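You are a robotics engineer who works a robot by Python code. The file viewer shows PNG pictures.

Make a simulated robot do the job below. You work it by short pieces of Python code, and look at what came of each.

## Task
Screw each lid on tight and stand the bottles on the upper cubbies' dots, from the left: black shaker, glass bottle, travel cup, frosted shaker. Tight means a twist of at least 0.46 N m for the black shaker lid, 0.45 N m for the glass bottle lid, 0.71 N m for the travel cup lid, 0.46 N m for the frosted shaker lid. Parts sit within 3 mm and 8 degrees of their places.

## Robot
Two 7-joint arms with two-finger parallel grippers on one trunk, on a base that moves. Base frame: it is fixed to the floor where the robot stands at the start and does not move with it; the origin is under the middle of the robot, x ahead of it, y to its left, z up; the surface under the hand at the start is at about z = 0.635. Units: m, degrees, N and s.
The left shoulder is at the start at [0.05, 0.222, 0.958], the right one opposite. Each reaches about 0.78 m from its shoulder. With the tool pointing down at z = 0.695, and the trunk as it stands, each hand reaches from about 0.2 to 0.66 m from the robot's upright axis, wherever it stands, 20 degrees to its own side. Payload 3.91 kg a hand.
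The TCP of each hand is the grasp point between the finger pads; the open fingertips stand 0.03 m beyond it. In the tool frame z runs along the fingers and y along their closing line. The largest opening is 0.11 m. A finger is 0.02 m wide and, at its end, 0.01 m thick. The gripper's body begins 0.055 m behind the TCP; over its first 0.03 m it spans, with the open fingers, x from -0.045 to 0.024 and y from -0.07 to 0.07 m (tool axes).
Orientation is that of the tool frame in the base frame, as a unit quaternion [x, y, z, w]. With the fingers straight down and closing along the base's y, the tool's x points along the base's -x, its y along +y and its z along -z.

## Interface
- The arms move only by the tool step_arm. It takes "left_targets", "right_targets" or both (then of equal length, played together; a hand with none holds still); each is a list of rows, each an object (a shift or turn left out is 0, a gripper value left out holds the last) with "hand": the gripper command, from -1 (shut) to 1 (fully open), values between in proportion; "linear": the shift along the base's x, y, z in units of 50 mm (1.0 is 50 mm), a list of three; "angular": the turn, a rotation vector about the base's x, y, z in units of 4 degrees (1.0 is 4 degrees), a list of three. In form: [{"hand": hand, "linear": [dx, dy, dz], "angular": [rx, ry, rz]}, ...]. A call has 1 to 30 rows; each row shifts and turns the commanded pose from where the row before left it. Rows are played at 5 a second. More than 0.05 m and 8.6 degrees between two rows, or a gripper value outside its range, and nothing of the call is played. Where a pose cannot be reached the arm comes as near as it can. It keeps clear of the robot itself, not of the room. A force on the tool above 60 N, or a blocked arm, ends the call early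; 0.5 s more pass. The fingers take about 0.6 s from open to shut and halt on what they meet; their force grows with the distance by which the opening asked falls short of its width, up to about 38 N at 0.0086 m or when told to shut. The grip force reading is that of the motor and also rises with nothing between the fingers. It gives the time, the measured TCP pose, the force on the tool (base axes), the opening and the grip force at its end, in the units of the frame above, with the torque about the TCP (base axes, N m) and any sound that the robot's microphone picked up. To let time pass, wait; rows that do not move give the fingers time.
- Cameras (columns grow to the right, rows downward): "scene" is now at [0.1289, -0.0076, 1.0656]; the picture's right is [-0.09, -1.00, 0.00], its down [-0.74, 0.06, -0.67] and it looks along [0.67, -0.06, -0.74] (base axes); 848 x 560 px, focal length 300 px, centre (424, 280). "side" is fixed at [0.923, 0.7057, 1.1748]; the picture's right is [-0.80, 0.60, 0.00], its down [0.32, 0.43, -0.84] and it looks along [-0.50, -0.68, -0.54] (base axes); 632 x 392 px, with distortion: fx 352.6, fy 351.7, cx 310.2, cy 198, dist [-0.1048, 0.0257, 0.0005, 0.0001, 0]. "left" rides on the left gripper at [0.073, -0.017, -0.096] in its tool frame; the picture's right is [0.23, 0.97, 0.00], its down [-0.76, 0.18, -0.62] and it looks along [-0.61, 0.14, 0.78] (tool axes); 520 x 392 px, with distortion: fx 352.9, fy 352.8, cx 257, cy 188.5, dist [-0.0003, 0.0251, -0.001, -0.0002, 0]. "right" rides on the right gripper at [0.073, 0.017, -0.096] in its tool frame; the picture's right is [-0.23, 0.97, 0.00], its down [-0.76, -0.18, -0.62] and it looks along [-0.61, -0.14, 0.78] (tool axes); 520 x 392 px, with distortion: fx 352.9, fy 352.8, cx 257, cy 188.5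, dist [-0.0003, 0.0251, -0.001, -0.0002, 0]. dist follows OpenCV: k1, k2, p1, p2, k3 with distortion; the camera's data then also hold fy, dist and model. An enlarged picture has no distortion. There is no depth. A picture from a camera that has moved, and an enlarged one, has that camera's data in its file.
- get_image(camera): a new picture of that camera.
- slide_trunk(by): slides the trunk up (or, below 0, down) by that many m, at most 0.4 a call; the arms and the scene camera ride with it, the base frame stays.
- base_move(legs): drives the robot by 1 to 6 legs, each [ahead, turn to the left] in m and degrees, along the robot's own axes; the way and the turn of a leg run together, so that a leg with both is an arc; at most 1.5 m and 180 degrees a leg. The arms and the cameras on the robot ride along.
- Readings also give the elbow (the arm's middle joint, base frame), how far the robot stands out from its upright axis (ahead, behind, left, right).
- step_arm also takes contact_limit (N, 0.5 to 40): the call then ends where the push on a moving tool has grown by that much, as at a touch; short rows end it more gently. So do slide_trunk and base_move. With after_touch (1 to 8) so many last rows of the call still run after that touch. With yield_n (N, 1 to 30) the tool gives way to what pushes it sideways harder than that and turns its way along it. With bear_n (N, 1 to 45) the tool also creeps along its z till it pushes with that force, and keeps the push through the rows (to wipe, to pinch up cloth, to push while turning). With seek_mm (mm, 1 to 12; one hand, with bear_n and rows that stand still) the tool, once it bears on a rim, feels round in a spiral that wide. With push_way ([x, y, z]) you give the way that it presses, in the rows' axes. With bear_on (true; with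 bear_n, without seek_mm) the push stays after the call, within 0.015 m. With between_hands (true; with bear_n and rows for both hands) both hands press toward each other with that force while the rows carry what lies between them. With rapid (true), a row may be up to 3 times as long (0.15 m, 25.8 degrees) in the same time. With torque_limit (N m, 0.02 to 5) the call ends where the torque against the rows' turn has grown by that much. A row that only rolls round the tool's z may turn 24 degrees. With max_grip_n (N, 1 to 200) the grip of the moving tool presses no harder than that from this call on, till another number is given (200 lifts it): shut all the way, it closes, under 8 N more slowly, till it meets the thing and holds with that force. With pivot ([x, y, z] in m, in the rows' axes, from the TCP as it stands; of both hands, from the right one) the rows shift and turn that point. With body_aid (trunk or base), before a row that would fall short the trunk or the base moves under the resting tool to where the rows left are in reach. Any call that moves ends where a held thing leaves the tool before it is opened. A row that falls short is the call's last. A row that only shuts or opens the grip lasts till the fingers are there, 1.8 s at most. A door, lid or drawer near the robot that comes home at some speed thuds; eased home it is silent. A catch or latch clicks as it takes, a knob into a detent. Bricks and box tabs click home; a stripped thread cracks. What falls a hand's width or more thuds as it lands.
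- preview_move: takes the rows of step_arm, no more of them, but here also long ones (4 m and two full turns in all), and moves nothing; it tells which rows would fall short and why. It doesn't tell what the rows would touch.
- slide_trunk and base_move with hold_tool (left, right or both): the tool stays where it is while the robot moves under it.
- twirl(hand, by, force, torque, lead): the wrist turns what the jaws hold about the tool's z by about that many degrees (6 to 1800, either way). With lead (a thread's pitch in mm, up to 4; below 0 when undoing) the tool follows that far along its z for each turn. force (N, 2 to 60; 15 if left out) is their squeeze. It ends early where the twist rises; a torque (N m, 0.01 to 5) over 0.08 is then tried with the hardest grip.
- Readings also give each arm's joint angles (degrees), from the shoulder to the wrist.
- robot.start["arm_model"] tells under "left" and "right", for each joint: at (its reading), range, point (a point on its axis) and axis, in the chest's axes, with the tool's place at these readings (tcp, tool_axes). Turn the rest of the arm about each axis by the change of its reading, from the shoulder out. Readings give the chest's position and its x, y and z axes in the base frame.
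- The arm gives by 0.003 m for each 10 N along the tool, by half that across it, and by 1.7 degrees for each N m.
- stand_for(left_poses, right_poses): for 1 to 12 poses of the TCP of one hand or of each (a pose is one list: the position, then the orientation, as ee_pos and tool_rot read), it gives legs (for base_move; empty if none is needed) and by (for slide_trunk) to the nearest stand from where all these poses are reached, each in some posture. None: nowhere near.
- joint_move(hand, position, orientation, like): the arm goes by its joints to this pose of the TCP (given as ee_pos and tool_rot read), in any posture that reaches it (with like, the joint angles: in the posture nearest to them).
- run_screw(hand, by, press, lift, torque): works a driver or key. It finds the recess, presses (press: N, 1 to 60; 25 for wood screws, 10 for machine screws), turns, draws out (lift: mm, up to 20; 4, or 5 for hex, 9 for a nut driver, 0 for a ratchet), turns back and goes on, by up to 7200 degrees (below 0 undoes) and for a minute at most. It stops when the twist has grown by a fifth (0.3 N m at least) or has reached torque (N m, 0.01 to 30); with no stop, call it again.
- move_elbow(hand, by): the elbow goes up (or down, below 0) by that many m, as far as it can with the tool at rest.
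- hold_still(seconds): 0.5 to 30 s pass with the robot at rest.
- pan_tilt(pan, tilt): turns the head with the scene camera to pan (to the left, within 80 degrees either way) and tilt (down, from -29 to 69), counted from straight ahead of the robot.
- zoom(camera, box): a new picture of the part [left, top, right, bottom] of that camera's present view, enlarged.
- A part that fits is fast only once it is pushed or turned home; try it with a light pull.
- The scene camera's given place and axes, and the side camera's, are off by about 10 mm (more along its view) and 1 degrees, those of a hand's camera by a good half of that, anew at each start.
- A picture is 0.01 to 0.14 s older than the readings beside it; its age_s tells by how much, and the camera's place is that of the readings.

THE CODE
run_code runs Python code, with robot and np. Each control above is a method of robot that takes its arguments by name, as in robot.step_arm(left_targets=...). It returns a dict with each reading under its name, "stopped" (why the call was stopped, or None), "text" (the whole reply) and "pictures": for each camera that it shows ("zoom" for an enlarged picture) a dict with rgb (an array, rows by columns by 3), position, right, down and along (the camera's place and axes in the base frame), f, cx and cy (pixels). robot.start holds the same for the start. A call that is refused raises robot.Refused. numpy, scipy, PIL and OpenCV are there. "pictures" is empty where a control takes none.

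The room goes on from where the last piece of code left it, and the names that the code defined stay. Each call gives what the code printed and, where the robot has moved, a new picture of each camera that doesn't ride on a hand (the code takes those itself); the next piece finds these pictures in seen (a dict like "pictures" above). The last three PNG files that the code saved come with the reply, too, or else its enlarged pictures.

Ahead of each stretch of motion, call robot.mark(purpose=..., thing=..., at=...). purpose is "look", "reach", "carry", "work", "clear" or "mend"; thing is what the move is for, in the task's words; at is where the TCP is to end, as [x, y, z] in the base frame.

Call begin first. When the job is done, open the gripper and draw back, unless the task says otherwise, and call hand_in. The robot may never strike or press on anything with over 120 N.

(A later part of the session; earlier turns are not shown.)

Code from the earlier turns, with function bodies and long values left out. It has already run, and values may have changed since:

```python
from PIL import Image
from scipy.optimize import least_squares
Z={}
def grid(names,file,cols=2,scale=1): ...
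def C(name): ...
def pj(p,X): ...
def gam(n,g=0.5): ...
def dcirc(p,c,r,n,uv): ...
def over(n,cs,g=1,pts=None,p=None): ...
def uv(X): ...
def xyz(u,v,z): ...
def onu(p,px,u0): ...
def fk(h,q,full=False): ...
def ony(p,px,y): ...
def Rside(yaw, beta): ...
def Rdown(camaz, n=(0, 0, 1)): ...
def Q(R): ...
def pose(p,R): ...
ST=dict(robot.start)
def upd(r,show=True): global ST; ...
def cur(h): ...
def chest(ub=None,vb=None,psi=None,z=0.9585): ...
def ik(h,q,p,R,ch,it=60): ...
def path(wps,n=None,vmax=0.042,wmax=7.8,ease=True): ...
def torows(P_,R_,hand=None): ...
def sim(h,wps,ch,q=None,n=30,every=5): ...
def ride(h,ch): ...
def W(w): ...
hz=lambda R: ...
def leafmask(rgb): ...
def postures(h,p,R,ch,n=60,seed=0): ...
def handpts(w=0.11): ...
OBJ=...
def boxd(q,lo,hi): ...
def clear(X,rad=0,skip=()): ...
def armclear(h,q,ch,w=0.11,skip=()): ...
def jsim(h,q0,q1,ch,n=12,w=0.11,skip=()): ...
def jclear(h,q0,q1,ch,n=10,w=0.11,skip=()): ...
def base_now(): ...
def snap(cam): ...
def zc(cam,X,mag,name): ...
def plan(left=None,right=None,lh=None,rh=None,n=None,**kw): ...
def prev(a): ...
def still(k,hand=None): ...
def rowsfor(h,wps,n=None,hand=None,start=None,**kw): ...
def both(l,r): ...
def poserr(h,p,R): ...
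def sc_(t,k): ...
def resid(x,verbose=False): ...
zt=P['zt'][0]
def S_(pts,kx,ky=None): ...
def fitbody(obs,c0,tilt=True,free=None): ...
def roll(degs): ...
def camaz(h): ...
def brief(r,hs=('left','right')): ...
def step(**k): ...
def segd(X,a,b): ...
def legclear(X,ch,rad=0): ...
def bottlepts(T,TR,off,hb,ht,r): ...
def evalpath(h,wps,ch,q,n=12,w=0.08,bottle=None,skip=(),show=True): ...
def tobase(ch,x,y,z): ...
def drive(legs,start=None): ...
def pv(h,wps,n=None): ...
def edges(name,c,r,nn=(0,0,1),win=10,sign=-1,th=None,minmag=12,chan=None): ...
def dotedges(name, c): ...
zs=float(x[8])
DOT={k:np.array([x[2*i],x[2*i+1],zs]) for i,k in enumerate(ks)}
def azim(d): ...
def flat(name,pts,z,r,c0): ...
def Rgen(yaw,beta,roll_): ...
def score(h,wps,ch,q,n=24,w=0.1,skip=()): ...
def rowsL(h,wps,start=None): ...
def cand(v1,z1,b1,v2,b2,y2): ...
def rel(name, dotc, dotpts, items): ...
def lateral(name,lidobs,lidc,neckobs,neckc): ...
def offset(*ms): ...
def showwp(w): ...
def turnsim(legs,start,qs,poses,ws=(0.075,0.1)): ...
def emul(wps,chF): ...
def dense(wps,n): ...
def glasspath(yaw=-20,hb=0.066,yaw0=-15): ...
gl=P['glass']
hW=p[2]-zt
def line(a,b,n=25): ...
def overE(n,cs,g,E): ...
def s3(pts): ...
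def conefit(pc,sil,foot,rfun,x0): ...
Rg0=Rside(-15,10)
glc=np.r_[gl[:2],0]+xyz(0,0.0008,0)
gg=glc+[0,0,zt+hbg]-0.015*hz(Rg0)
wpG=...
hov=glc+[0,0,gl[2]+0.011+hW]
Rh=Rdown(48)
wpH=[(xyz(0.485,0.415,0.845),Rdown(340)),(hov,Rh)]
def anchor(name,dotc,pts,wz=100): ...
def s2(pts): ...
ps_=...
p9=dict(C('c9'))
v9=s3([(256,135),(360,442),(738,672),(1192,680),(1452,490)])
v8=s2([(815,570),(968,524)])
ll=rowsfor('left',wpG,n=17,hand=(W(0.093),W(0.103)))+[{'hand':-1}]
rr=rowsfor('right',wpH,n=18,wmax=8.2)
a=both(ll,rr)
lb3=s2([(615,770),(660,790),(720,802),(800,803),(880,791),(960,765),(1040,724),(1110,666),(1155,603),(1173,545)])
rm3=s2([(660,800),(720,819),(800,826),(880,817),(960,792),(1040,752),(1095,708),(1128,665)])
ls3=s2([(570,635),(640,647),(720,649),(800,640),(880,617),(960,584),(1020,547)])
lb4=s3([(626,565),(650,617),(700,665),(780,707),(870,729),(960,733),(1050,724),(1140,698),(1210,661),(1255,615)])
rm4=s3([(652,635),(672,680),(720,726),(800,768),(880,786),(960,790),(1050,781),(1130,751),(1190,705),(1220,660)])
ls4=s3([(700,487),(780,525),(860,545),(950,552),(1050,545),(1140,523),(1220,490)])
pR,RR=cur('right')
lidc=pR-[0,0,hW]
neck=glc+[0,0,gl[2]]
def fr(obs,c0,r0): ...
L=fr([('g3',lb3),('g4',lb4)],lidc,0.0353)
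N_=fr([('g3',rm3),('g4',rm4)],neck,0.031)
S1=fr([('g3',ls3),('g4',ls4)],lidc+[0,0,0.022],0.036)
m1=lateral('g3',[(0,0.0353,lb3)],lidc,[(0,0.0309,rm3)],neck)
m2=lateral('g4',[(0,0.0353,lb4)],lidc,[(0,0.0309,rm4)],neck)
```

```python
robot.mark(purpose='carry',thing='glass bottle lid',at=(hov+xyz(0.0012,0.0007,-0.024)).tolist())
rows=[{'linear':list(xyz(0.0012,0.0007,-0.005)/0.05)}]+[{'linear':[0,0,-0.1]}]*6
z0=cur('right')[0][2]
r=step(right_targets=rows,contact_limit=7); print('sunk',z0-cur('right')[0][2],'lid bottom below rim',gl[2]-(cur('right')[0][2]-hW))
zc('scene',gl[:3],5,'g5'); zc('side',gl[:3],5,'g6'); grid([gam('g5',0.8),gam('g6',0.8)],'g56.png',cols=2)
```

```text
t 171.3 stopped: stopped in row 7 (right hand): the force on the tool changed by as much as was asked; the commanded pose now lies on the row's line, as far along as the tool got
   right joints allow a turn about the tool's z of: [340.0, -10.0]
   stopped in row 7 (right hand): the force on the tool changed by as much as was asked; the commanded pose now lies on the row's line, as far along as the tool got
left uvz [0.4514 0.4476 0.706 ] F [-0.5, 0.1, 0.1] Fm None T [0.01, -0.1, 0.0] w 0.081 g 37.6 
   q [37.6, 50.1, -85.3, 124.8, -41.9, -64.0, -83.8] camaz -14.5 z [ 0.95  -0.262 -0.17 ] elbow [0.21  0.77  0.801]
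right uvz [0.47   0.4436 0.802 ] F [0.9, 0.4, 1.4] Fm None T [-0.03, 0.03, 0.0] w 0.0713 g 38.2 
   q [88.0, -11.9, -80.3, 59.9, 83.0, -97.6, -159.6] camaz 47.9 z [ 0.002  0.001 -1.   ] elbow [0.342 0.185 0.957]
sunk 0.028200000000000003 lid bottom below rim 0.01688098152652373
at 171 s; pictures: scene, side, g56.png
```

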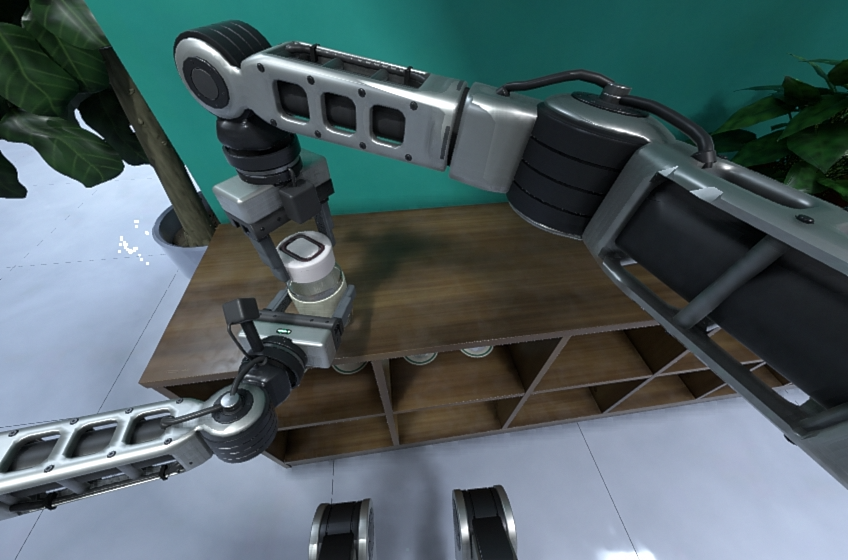

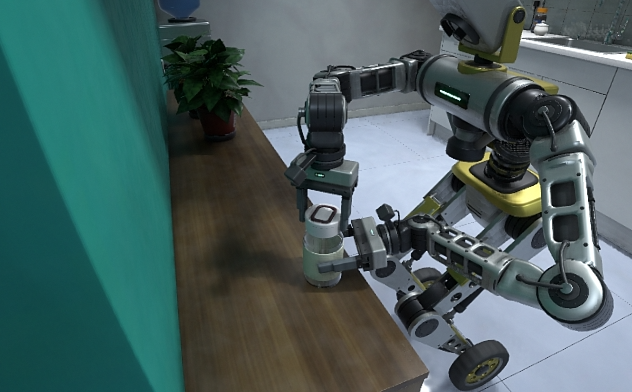

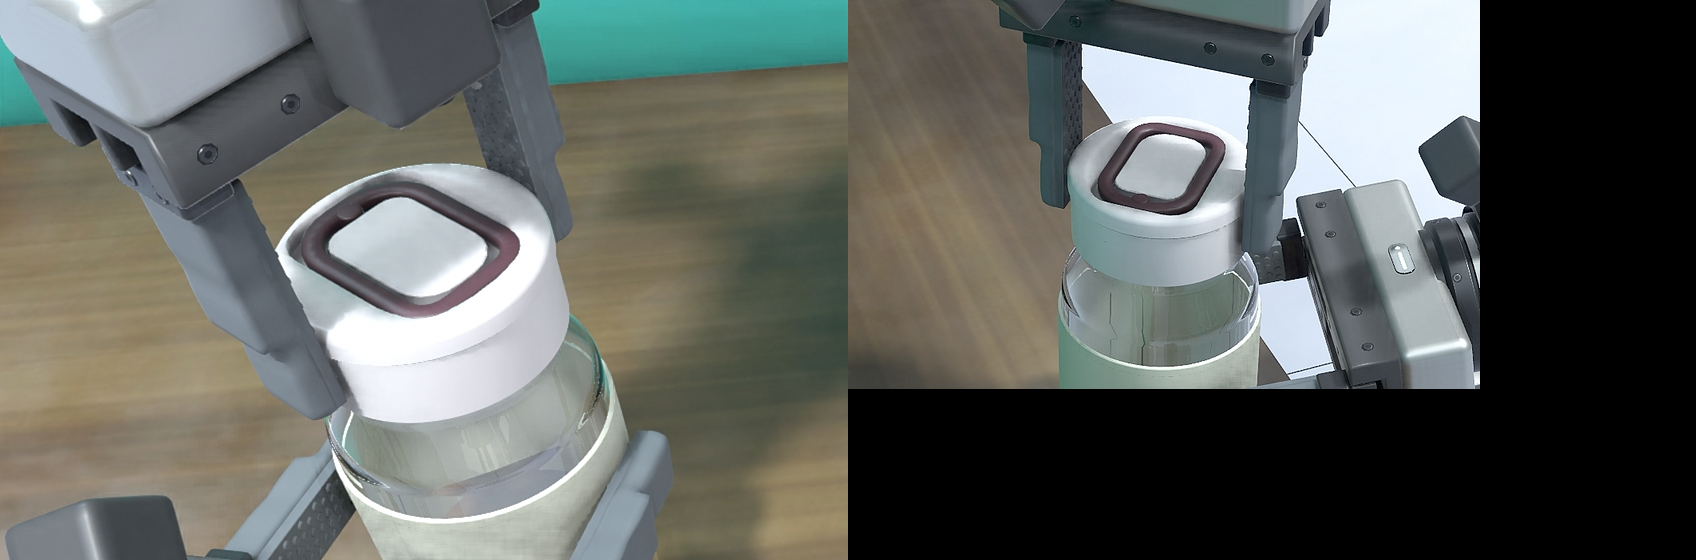

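```python
robot.mark(purpose='work',thing='glass bottle lid',at=(cur('right')[0]-[0,0,0.003]).tolist())
ca0=camaz('right'); z1=cur('right')[0][2]; j70=ST['right_joint angles'][6]
a={'right_targets':roll([10,18]+[22]*8+[16,12]+[8]*11+[5])}
if 'every row is in reach' in prev(a):
    r=step(**a,bear_n=5,torque_limit=0.25); print('turned',r['right_joint angles'][6]-j70,'dz',cur('right')[0][2]-z1)
    zc('scene',gl[:3],5,'g5'); zc('side',gl[:3],5,'g6'); grid([gam('g5',0.8),gam('g6',0.8)],'g57.png',cols=2)
```

```text
24 rows: every row is in reach
t 176.8 stopped: None
   right joints allow a turn about the tool's z of: [10.0, -330.0]
left uvz [0.4517 0.4479 0.706 ] F [2.3, -1.5, -0.1] Fm None T [-0.01, 0.01, 0.05] w 0.081 g 37.7 
   q [37.6, 50.1, -85.3, 124.7, -41.8, -64.0, -83.8] camaz -13.7 z [ 0.95  -0.26  -0.172] elbow [0.215 0.772 0.801]
right uvz [0.4668 0.4452 0.7982] F [-0.8, 2.4, 3.3] Fm None T [0.04, 0.03, -0.07] w 0.0713 g 37.8 
   q [69.0, -20.3, -49.9, 59.8, 44.6, -115.5, 156.0] camaz 83.1 z [ 0.001  0.004 -1.   ] elbow [0.318 0.223 0.876]
turned 315.6 dz -0.0038000000000000256
at 177 s; pictures: scene, side, g57.png
```

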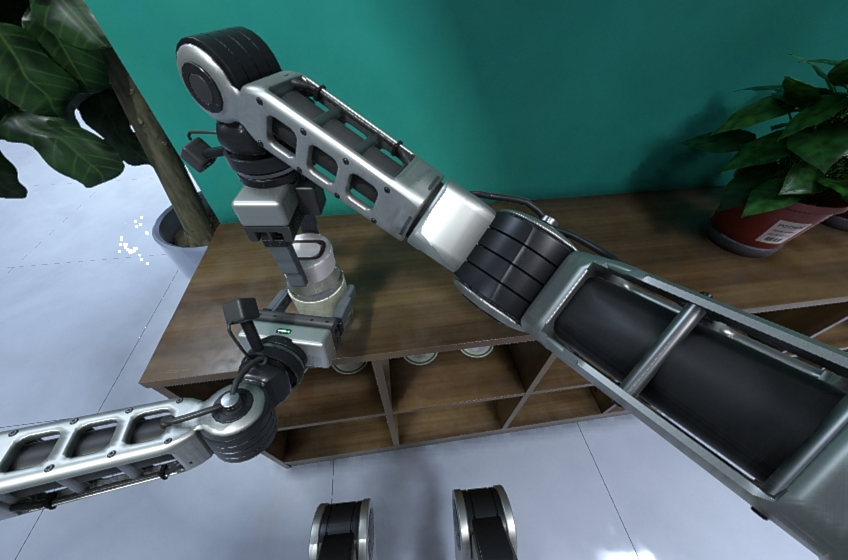

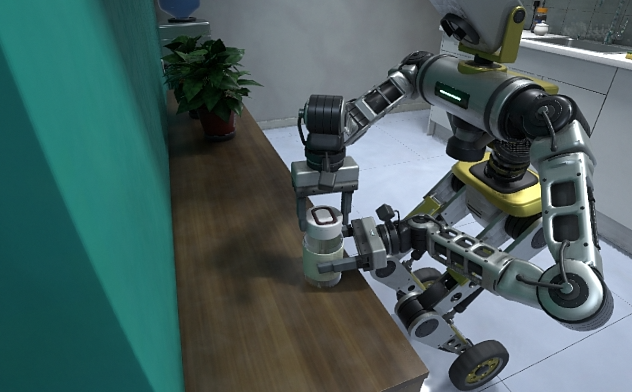

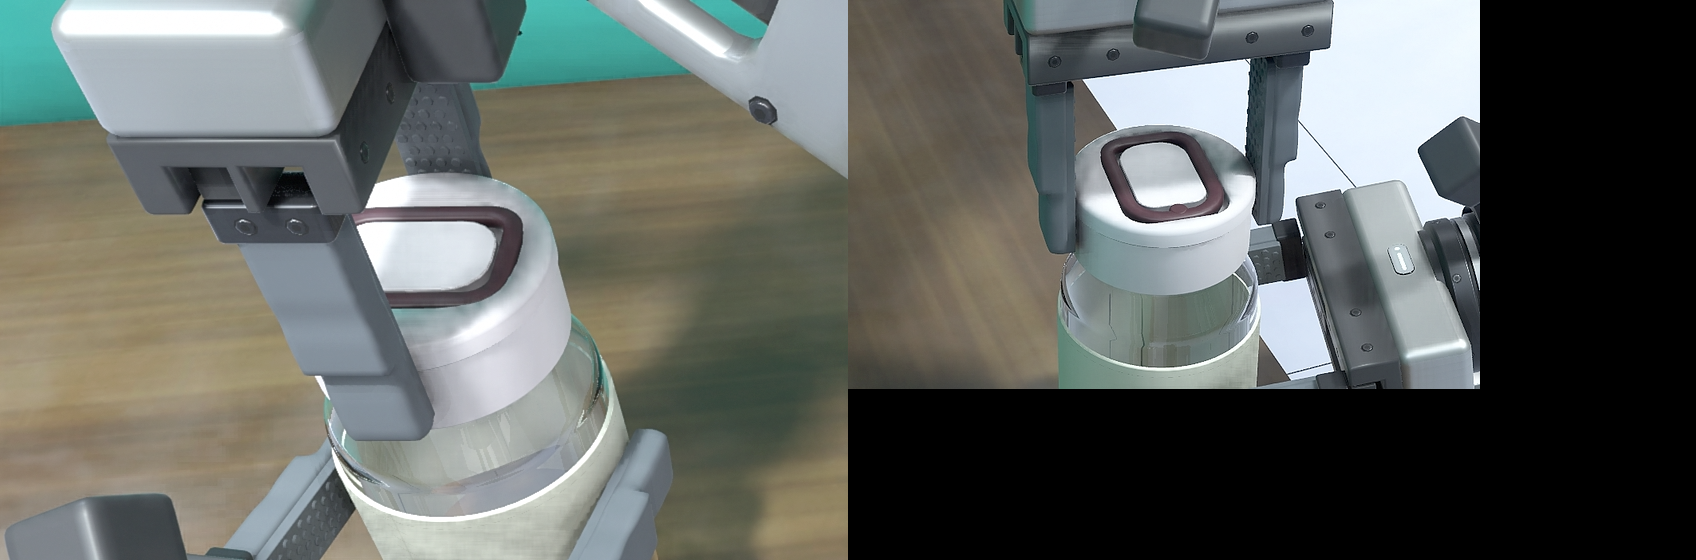

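```python
a={'right_targets':[{'hand':W(0.084)}]+roll([-14,-23,-23,-23,-23,-23,-14])+[{'hand':-1}]}
if 'every row is in reach' in prev(a):
    r=step(**a)
    if r['stopped'] is None and r['right_gripper_width']<0.074:
        ca1=camaz('right'); z2=cur('right')[0][2]
        b={'right_targets':roll([6]+[8]*17)}
        if 'every row is in reach' in prev(b):
            r=step(**b,bear_n=5,torque_limit=0.25); print('turned',(ca1-camaz('right'))%360,'dz',cur('right')[0][2]-z2)
            zc('scene',gl[:3],5,'g5'); zc('side',gl[:3],5,'g6'); grid([gam('g5',0.8),gam('g6',0.8)],'g58.png',cols=2)
```

```text
9 rows: every row is in reach
t 180.1 stopped: None
   right joints allow a turn about the tool's z of: [150.0, -190.0]
left uvz [0.4516 0.4477 0.7061] F [0.8, -1.2, 0.5] Fm None T [-0.05, 0.0, -0.02] w 0.081 g 38.6 
   q [37.4, 50.0, -85.4, 124.4, -42.2, -63.9, -83.5] camaz -13.6 z [ 0.95  -0.26  -0.173] elbow [0.21  0.771 0.804]
right uvz [0.4671 0.4427 0.7979] F [-0.6, 0.4, -0.3] Fm None T [0.05, -0.04, -0.01] w 0.0712 g 37.4 
   q [85.5, -12.2, -78.1, 59.8, 79.8, -98.8, 21.9] camaz -134.1 z [-0.     0.004 -1.   ] elbow [0.343 0.183 0.948]
18 rows: every row is in reach
t 181.3 stopped: stopped in row 4 (right hand): the torque grew by the amount asked; the commanded pose is now the measured one
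   right joints allow a turn about the tool's z of: [140.0, -210.0]
   stopped in row 4 (right hand): the torque grew by the amount asked; the commanded pose is now the measured one
left uvz [0.4515 0.4479 0.7061] F [-0.5, 0.3, 0.5] Fm None T [0.05, 0.04, 0.42] w 0.081 g 38.1 
   q [37.3, 49.7, -85.3, 124.4, -42.2, -64.4, -83.6] camaz -13.5 z [ 0.952 -0.252 -0.172] elbow [0.211 0.774 0.801]
right uvz [0.467  0.4428 0.7977] F [-0.8, 0.7, 0.5] Fm None T [0.01, 0.01, -0.4] w 0.0712 g 38.0 
   q [84.6, -12.3, -76.7, 60.0, 78.1, -99.5, 37.4] camaz -149.6 z [-0.001  0.002 -1.   ] elbow [0.342 0.184 0.944]
turned 15.502101238127779 dz -0.000200000000000089
at 181 s; pictures: scene, side, g58.png
```

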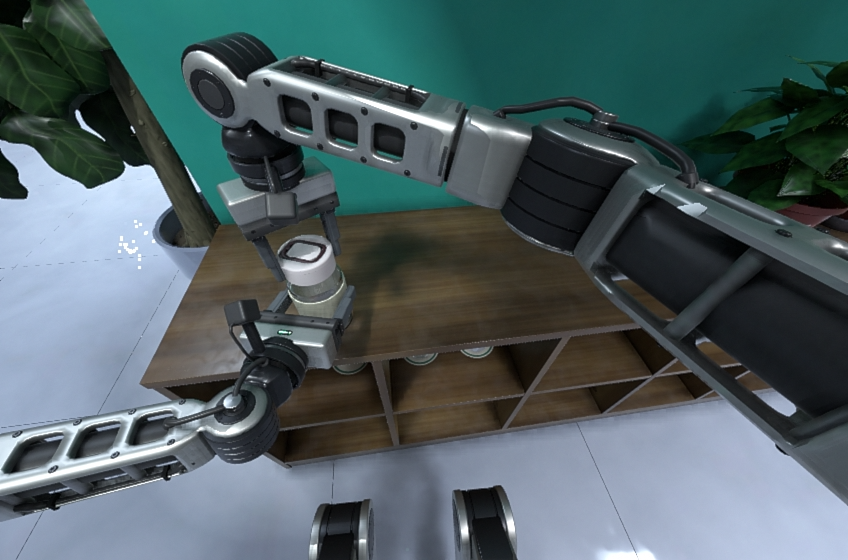

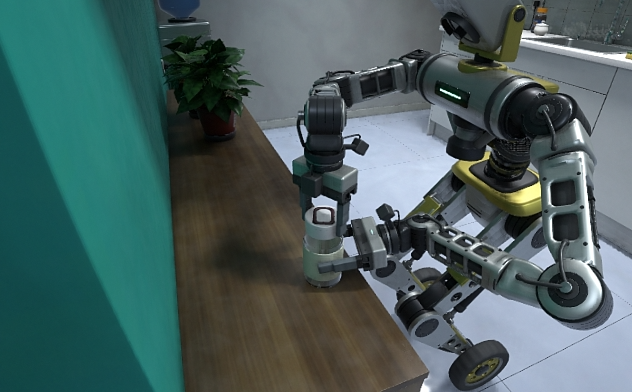

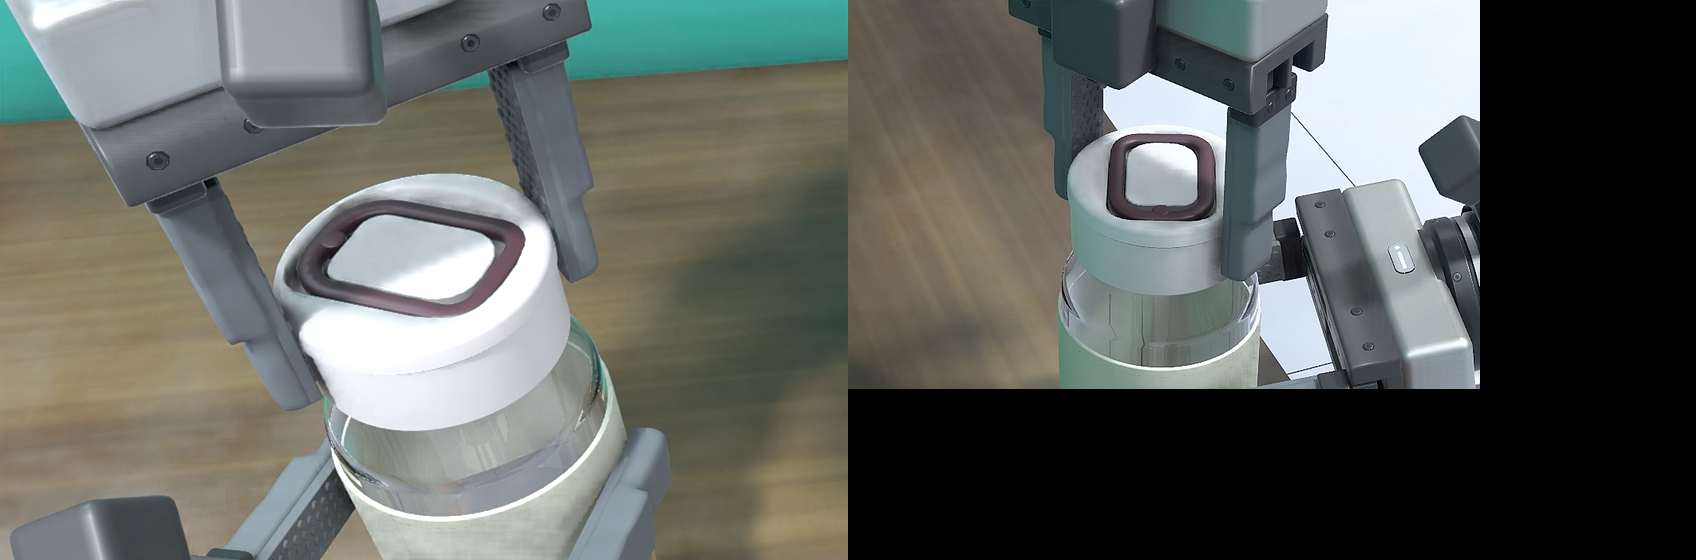

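```python
tot=0
for degs in ([3,3,2],[2],[2],[2]):
    r=step(right_targets=roll(degs)); tot+=sum(degs)
    tq=r['right_wrist_torque'][2]; print('== total',tot,'twist',tq,r['left_wrist_torque'][2])
    if r['stopped'] or min(tq,-r['left_wrist_torque'][2])>=0.6: break
```

```text
t 182.3 stopped: None
   right joints allow a turn about the tool's z of: [130.0, -210.0]
left uvz [0.4514 0.4479 0.706 ] F [0.5, 1.9, 0.3] Fm None T [0.01, -0.02, -0.55] w 0.081 g 38.3 
   q [37.6, 50.8, -85.6, 124.4, -42.7, -62.1, -82.8] camaz -15.1 z [ 0.944 -0.281 -0.17 ] elbow [0.211 0.773 0.805]
right uvz [0.4667 0.4425 0.7976] F [-0.8, -1.0, -0.1] Fm None T [0.01, 0.03, 0.53] w 0.0712 g 37.8 
   q [84.2, -12.2, -76.3, 60.3, 77.5, -99.9, 43.7] camaz -155.7 z [ 0.001  0.003 -1.   ] elbow [0.342 0.187 0.94 ]
== total 8 twist 0.53 -0.55
t 182.8 stopped: None
   right joints allow a turn about the tool's z of: [130.0, -220.0]
left uvz [0.4513 0.4478 0.706 ] F [1.1, 1.8, -0.4] Fm None T [0.0, 0.01, -0.63] w 0.081 g 38.2 
   q [37.6, 50.8, -85.6, 124.4, -42.7, -62.0, -82.8] camaz -14.8 z [ 0.944 -0.281 -0.172] elbow [0.211 0.773 0.805]
right uvz [0.4666 0.4423 0.7976] F [0.4, -1.3, -0.8] Fm None T [0.04, 0.0, 0.61] w 0.0712 g 38.1 
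   q [84.1, -12.2, -76.1, 60.4, 77.4, -100.0, 45.7] camaz -157.7 z [ 0.001  0.003 -1.   ] elbow [0.342 0.187 0.94 ]
== total 10 twist 0.61 -0.63
at 183 s; pictures: scene, side
```

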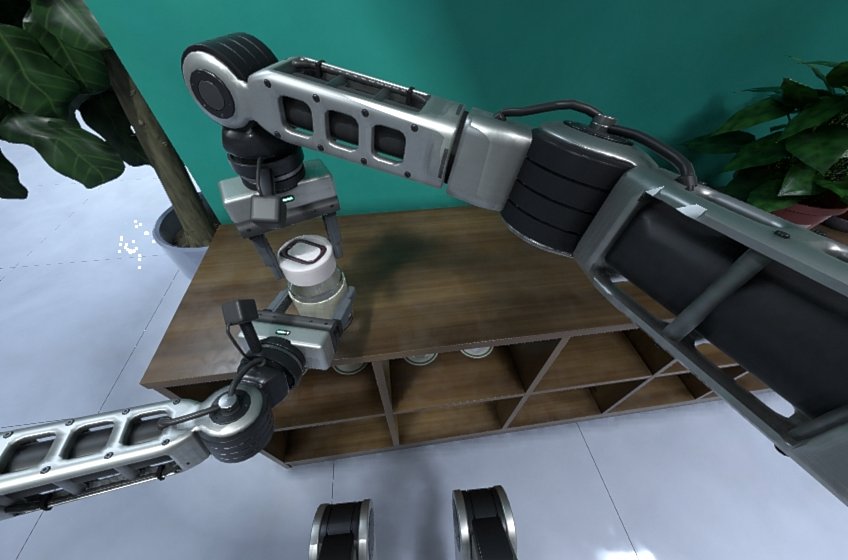

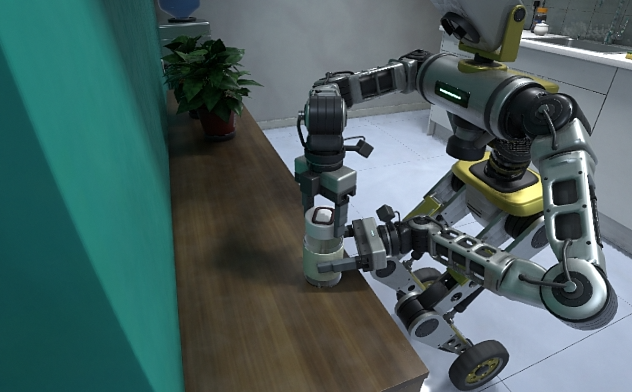

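```python
OBJ.pop('W',None); OBJ['blk']=(DOT['black'][:2],0.046,zs+0.19)
pL,RL=cur('left'); pR,RR=cur('right'); hbg=pL[2]-zt; print('hbg',hbg)
Rg=Rside(-20,10); fin2=DOT['glass']+[0,0,hbg]-0.015*hz(Rg)
wpP2=[(pL+[0,0,0.016]-0.02*hz(RL),Rside(-15,10)),(xyz(0.335,0.56,zt+hbg+0.014),Rside(-12,10)),(xyz(0.303,0.595,0.62),Rside(-17,10)),(xyz(0.305,0.592,0.51),Rside(-24,10)),(xyz(0.35,0.572,zs+hbg+0.033),Rside(-26,10)),(xyz(0.44,0.518,zs+hbg+0.02),Rside(-24,10)),(fin2+[0,0,0.01],Rg)]
q=evalpath('left',[(pL,RL)]+wpP2+[(fin2,Rg)],chest(),ST['left_joint angles'],n=20,w=0.082,skip=('glass',),bottle=(0.015,hbg,0.09,0.042))
up=pR+[0,0,0.05]; park=xyz(0.36,0.22,0.87); Rpark=Rdown(200)
q=evalpath('right',[(pR,RR),(up,RR),(park,Rpark)],chest(),ST['right_joint angles'],n=6,w=0.11,skip=('glass',))
a1={'right_targets':[{'hand':W(0.09)}]+rowsfor('right',[(up,RR)],n=3,hand=(W(0.09),W(0.1)))}
rr=rowsfor('right',[(park,Rpark)],start=(up,RR),hand=(W(0.1),1.0))
ll=still(2)+rowsfor('left',wpP2,vmax=0.034)
a2=both(ll,rr)
prev({'left_targets':still(4)+a2['left_targets']+[{'linear':[0,0,-0.24]}],'right_targets':a1['right_targets']+a2['right_targets']+still(1)})
```

```text
hbg 0.06792869665542356
0 [0.451 0.448 0.706] [ 38.  51. -86. 125. -42. -62. -83.] 0.0 el [0.21 0.78 0.81] ('top', 0.033) ('top', 0.098) legs 0.1 ('top', -0.0)
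1 [0.441 0.45  0.717] [ 37.  52. -86. 128. -42. -65. -85.] 0.0 el [0.21 0.78 0.81] ('top', 0.044) ('top', 0.113) legs 0.089 ('top', 0.011)
2 [0.415 0.465 0.722] [ 35.  55. -87. 133. -45. -68. -85.] 0.0 el [0.19 0.79 0.81] ('top', 0.056) ('top', 0.138) legs 0.068 ('top', 0.016)
3 [0.388 0.491 0.722] [ 31.  62. -88. 137. -50. -69. -81.] 0.0 el [0.17 0.81 0.83] ('top', 0.069) ('top', 0.16) legs 0.061 ('top', 0.016)
4 [0.365 0.521 0.721] [ 28.  69. -90. 140. -57. -69. -76.] 0.0 el [0.14 0.83 0.86] ('top', 0.068) ('top', 0.18) legs 0.069 ('top', 0.015)
5 [0.343 0.551 0.72 ] [ 24.  77. -92. 142. -64. -69. -69.] 0.0 el [0.12 0.85 0.88] ('top', 0.068) ('top', 0.2) legs 0.085 ('top', 0.015)
6 [0.322 0.575 0.705] [ 21.  81. -95. 139. -73. -68. -60.] 0.0 el [0.11 0.85 0.9 ] ('top', 0.058) ('top', 0.212) legs 0.088 ('top', 0.011)
7 [0.31  0.587 0.671] [ 18.  80. -97. 132. -80. -69. -54.] 0.0 el [0.11 0.85 0.89] ('top', 0.04) ('top', 0.211) legs 0.096 ('top', 0.024)
8 [0.304 0.594 0.635] [ 17.  76. -99. 123. -84. -69. -48.] 0.0 el [0.11 0.85 0.88] ('top', 0.038) ('top', 0.209) legs 0.103 ('top', 0.029)
9 [0.303 0.595 0.598] [ 16.  71. -99. 114. -87. -69. -43.] 0.0 el [0.12 0.84 0.85] ('top', 0.039) ('top', 0.206) legs 0.089 ('top', 0.03)
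10 [0.304 0.594 0.56 ] [  16.   66. -100.  105.  -91.  -69.  -39.] 0.0 el [0.12 0.82 0.83] ('top', 0.061) ('top', 0.204) legs 0.069 ('top', 0.031)
11 [0.304 0.593 0.523] [  16.   60. -101.   95.  -94.  -68.  -33.] 0.0 el [0.13 0.81 0.81] ('sideL', 0.068) ('sideL', 0.201) legs 0.052 ('top', 0.029)
12 [0.314 0.588 0.488] [  16.   54. -101.   84.  -96.  -68.  -28.] 0.0 el [0.13 0.79 0.78] ('sideL', 0.07) ('sideL', 0.189) legs 0.038 ('top', 0.041)
13 [0.34  0.577 0.463] [  18.   48. -101.   75.  -96.  -66.  -24.] 0.0 el [0.15 0.77 0.76] ('sideL', 0.068) ('sideL', 0.163) legs 0.031 ('shelf', 0.038)
14 [0.372 0.56  0.453] [  20.   44. -100.   70.  -95.  -62.  -23.] 0.0 el [0.16 0.75 0.75] ('sideL', 0.054) ('sideL', 0.135) legs 0.029 ('shelf', 0.028)
15 [0.404 0.54  0.449] [ 23.  40. -98.  66. -93. -59. -23.] 0.0 el [0.17 0.73 0.74] ('blk', 0.05) ('sideL', 0.113) legs 0.038 ('shelf', 0.024)
16 [0.436 0.521 0.446] [ 25.  35. -97.  62. -92. -56. -22.] 0.0 el [0.19 0.71 0.73] ('blk', 0.033) ('sideL', 0.098) legs 0.043 ('shelf', 0.021)
17 [0.468 0.501 0.443] [ 27.  30. -96.  55. -90. -53. -21.] 0.0 el [0.2  0.69 0.73] ('blk', 0.03) ('top', 0.08) legs 0.038 ('shelf', 0.018)
18 [0.5   0.482 0.442] [ 29.  24. -95.  48. -90. -51. -20.] 0.0 el [0.21 0.66 0.72] ('blk', 0.032) ('top', 0.059) legs 0.043 ('shelf', 0.016)
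19 [0.527 0.466 0.438] [ 31.  16. -95.  37. -90. -49. -16.] 0.0 el [0.23 0.62 0.72] ('blk', 0.026) ('top', 0.043) legs 0.053 ('shelf', 0.013)
20 [0.53  0.464 0.426] [ 31.  10. -97.  25. -93. -50.  -8.] 0.0 el [0.22 0.59 0.71] ('blk', 0.026) ('top', 0.047) legs 0.05 ('shelf', 0.0)
0 [0.467 0.442 0.798] [  84.  -12.  -76.   60.   77. -100.   46.] 0.0 el [0.34 0.19 0.94] ('top', 0.129) ('glass', 0.141) legs 0.177 None
1 [0.467 0.442 0.824] [  87.  -12.  -75.   60.   80. -102.   46.] 0.0 el [0.34 0.19 0.96] ('top', 0.156) ('glass', 0.163) legs 0.177 None
2 [0.454 0.416 0.861] [  90.   -7.  -73.   68.   84. -106.   50.] 0.0 el [0.35 0.16 0.97] ('top', 0.192) ('glass', 0.199) legs 0.188 None
3 [0.425 0.356 0.867] [  90.    6.  -72.   87.   89. -108.   57.] 0.0 el [0.35 0.09 0.97] ('top', 0.199) ('glass', 0.222) legs 0.185 None
4 [0.396 0.295 0.869] [  89.   19.  -71.  102.   93. -108.   61.] 0.0 el [0.34 0.03 0.97] ('top', 0.201) ('plant', 0.215) legs 0.159 None
5 [0.372 0.244 0.87 ] [  89.   29.  -70.  113.   97. -109.   62.] 0.0 el [ 0.31 -0.02  0.97] ('top', 0.202) ('plant', 0.189) legs 0.137 None
6 [0.36 0.22 0.87] [  88.   34.  -69.  117.   98. -109.   61.] 0.0 el [ 0.3  -0.05  0.97] ('top', 0.202) ('plant', 0.18) legs 0.126 None
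29 rows: every row is in reach
at 183 s; pictures: scene, side
```

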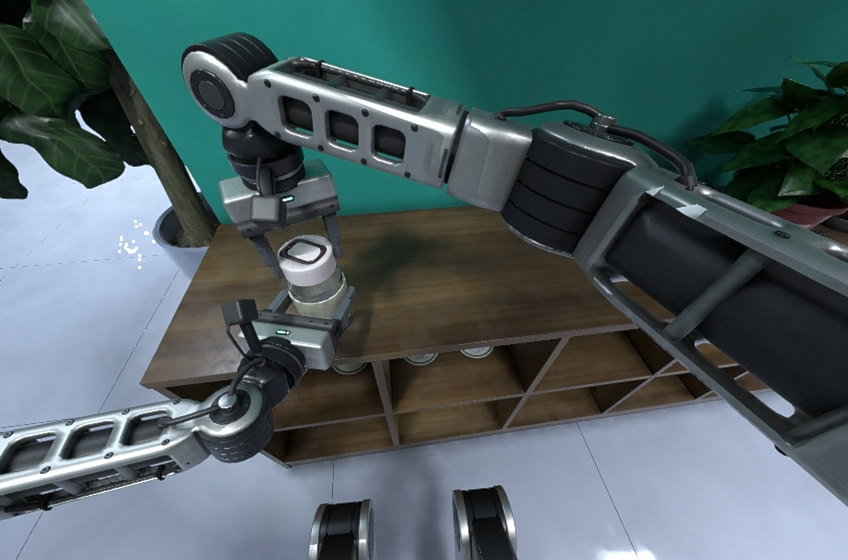

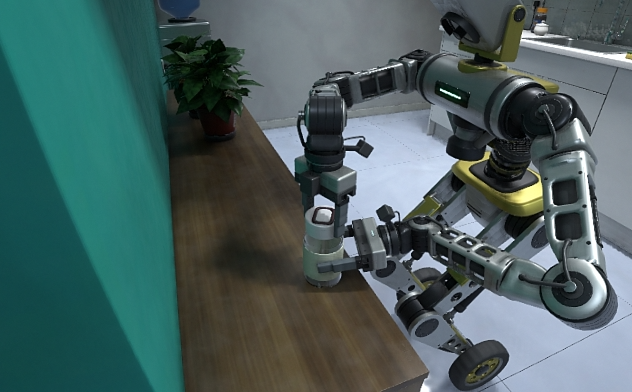

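```python
robot.mark(purpose='clear',thing='glass bottle lid',at=up.tolist())
r=step(**a1)
pL,RL=cur('left'); gc=pL+0.015*hz(RL)
zc('scene',gl[:3]-[0,0,0.04],5,'g7'); zc('side',gl[:3]-[0,0,0.06],4,'g8'); zc('left',gc,1,'g9')
cg=[(np.r_[gc[:2],zt],0.038),(np.r_[gc[:2],zt+0.092],0.041),(np.r_[gc[:2],zt+0.023],0.041),(np.r_[gc[:2],0.7635],0.0353)]
grid([over('g7',cg,0.8),over('g8',cg,0.8)],'g78.png',cols=2)
Image.fromarray(over('g9',cg,0.8)).resize((1560,1176),Image.LANCZOS).save('g9.png')
```

```text
t 184.2 stopped: None
   right joints allow a turn about the tool's z of: [130.0, -220.0]
left uvz [0.4515 0.4479 0.706 ] F [0.3, 1.2, -0.5] Fm None T [-0.01, -0.03, 0.03] w 0.081 g 38.0 
   q [37.3, 50.1, -85.5, 124.1, -42.7, -63.4, -83.1] camaz -14.0 z [ 0.949 -0.266 -0.171] elbow [0.212 0.771 0.801]
right uvz [0.4663 0.4424 0.8471] F [0.4, -0.2, 0.2] Fm None T [0.02, -0.01, 0.0] w 0.1 g 0.0 
   q [91.3, -12.6, -76.0, 58.9, 83.9, -102.2, 46.8] camaz -158.6 z [ 0.002  0.001 -1.   ] elbow [0.345 0.187 0.979]
at 184 s; pictures: scene, side, g78.png, g9.png
```

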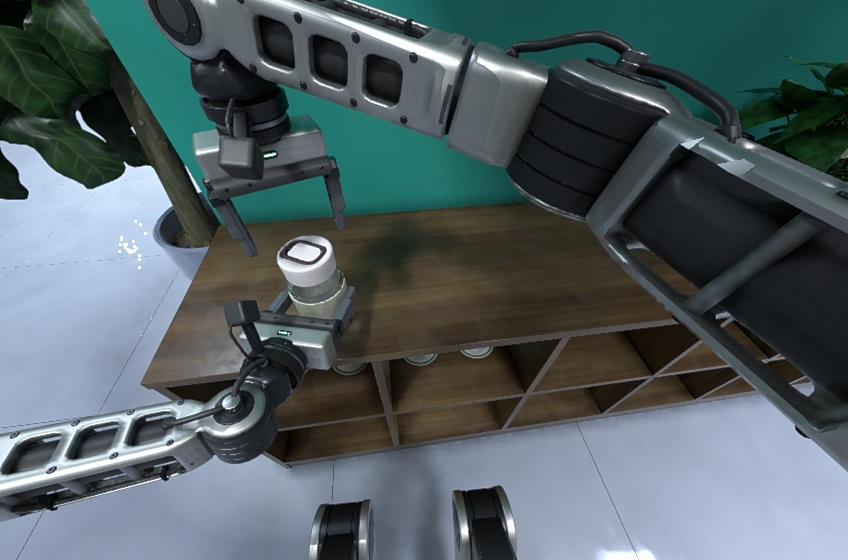

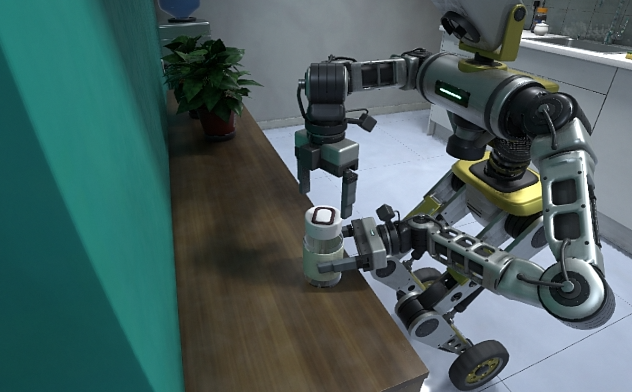

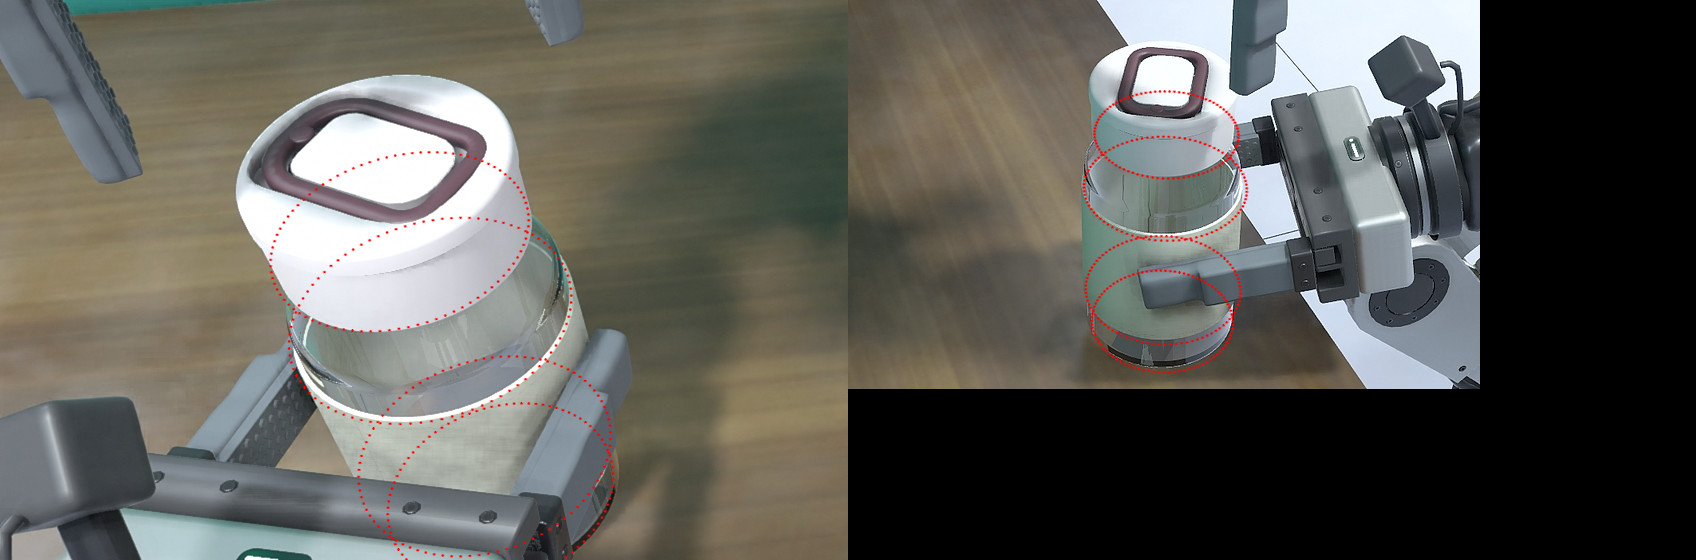

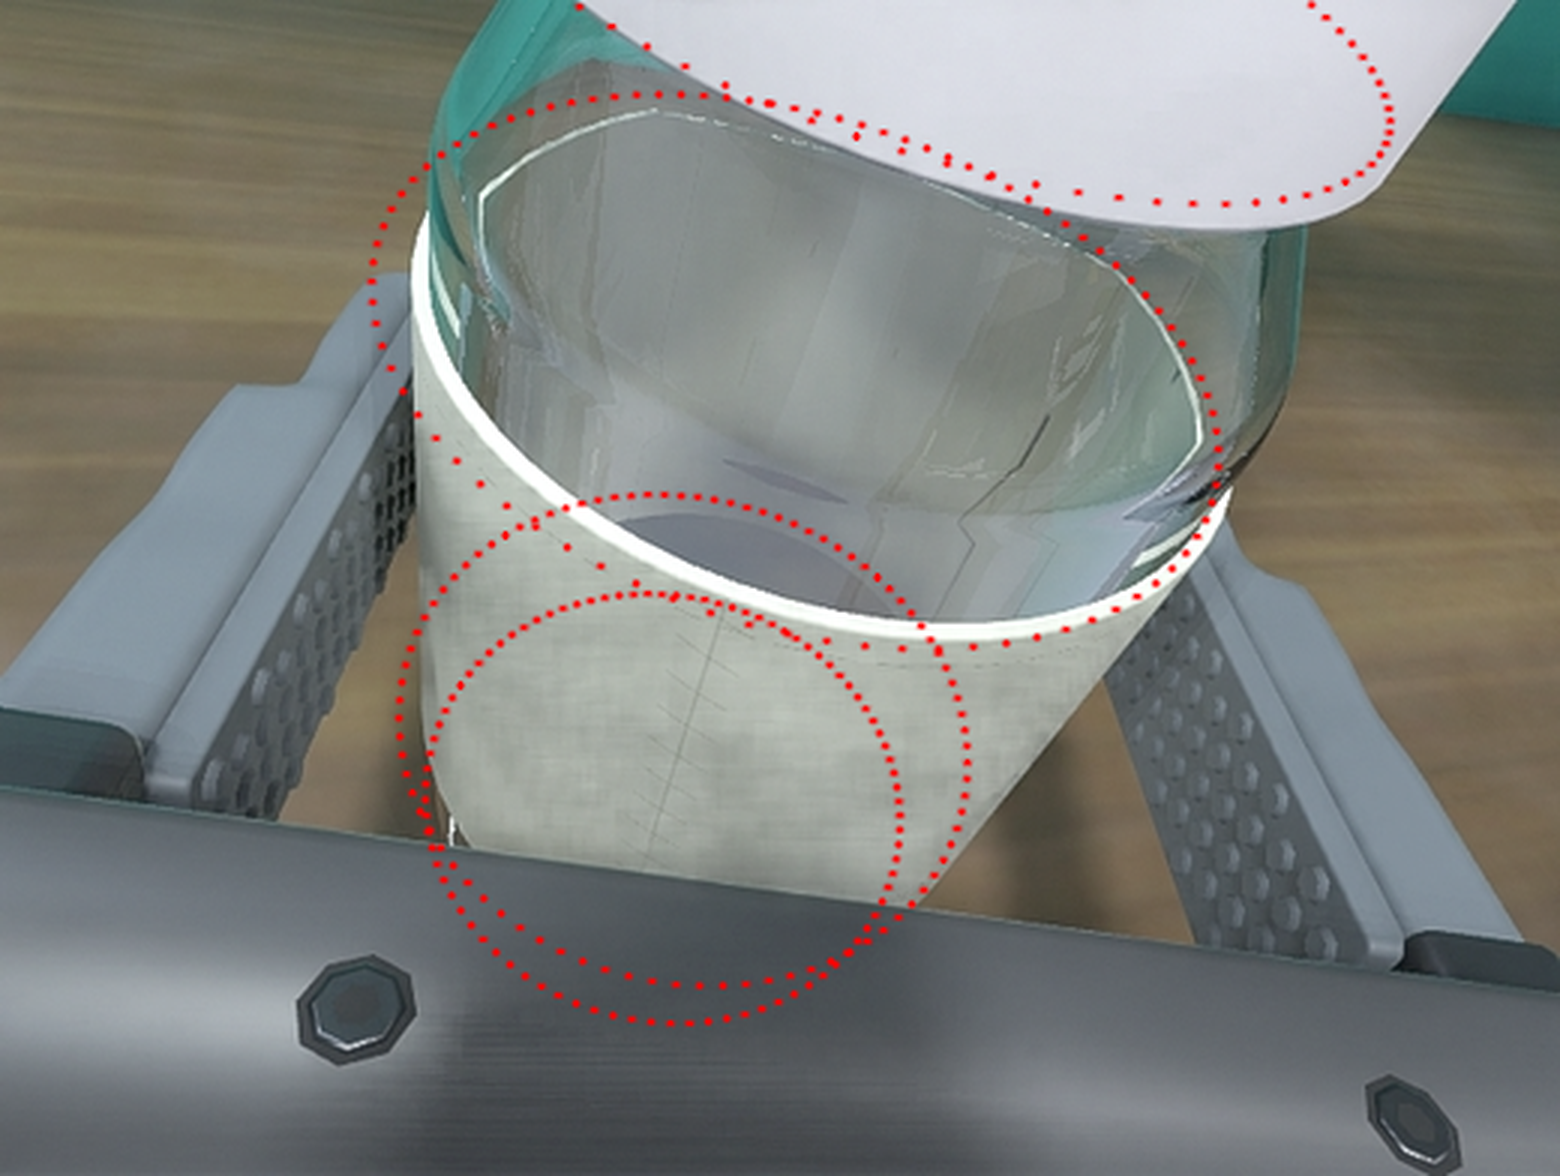

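```python
pR,RR=cur('right')
wpP2=[(pL+[0,0,0.017]-0.02*hz(RL),Rside(-15,10)),(xyz(0.328,0.574,zt+hbg+0.016),Rside(-12,10)),(xyz(0.300,0.598,0.62),Rside(-17,10)),(xyz(0.305,0.592,0.51),Rside(-24,10)),(xyz(0.35,0.572,zs+hbg+0.033),Rside(-26,10)),(xyz(0.44,0.518,zs+hbg+0.02),Rside(-24,10)),(fin2+[0,0,0.01],Rg)]
print(score('left',[(pL,RL)]+wpP2,chest(),np.array(ST['left_joint angles']),n=40,w=0.082,skip=('glass',)))
P_,R_=path([(pL,RL)]+wpP2,60); print(min(clear(bottlepts(P_[i],R_[i].as_matrix(),0.015,hbg,0.09,0.042),0,('glass',))[1] for i in range(8,52)))
rr=rowsfor('right',[(pR+xyz(-0.015,-0.03,0.015),RR),(park,Rpark)],hand=(W(0.1),1.0))
ll=still(3)+rowsfor('left',wpP2,vmax=0.034)
a2=both(ll,rr)
if 'every row is in reach' in prev({'left_targets':a2['left_targets']+[{'linear':[0,0,-0.24]}],'right_targets':a2['right_targets']+still(1)}):
    robot.mark(purpose='carry',thing='glass bottle',at=fin2.tolist())
    r=step(**a2); print(poserr('left',fin2+[0,0,0.01],Rg),base_now())
    zc('left',DOT['glass'],1,'h1'); p,R=cur('left'); gc=p+0.015*hz(R); ft=gc-[0,0,hbg]
    cs=[(DOT['glass'],0.05),(ft+[0,0,0.092],0.041),(DOT['black'],0.05)]
    Image.fromarray(over('h1',cs,0.6)).resize((1560,1176),Image.LANCZOS).save('h1.png')
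```

```text
{'err': np.float64(0.0), 'clear': 0.026, 'legs': 0.03, 'jump': 5, 'margin': 2, 'q': array([ 31.,  14., -96.,  34., -90., -49., -14.])}
0.015
26 rows: every row is in reach
t 189.6 stopped: None
   left joints allow a turn about the tool's z of: [150.0, -180.0]
   right joints allow a turn about the tool's z of: [140.0, -230.0]
left uvz [0.5324 0.4647 0.4343] F [0.2, -0.2, -2.6] Fm None T [0.01, 0.02, 0.0] w 0.081 g 37.6 
   q [31.1, 15.8, -94.0, 36.5, -90.3, -48.3, -15.9] camaz -19.1 z [ 0.926 -0.334 -0.175] elbow [0.229 0.616 0.71 ]
right uvz [0.3611 0.2219 0.8722] F [0.5, 1.0, -0.5] Fm None T [-0.02, -0.01, -0.05] w 0.108 g 0.0 
   q [99.0, 36.3, -79.4, 116.9, 103.9, -100.6, 59.8] camaz -160.2 z [ 0.001  0.003 -1.   ] elbow [ 0.293 -0.054  1.002]
(array([ 1.9,  0.7, -1.2]), array([-0.06,  0.12,  0.2 ])) (array([0.0139, 0.3439, 0.9611]), np.float64(-2.84))
at 190 s; pictures: scene, side, h1.png
```

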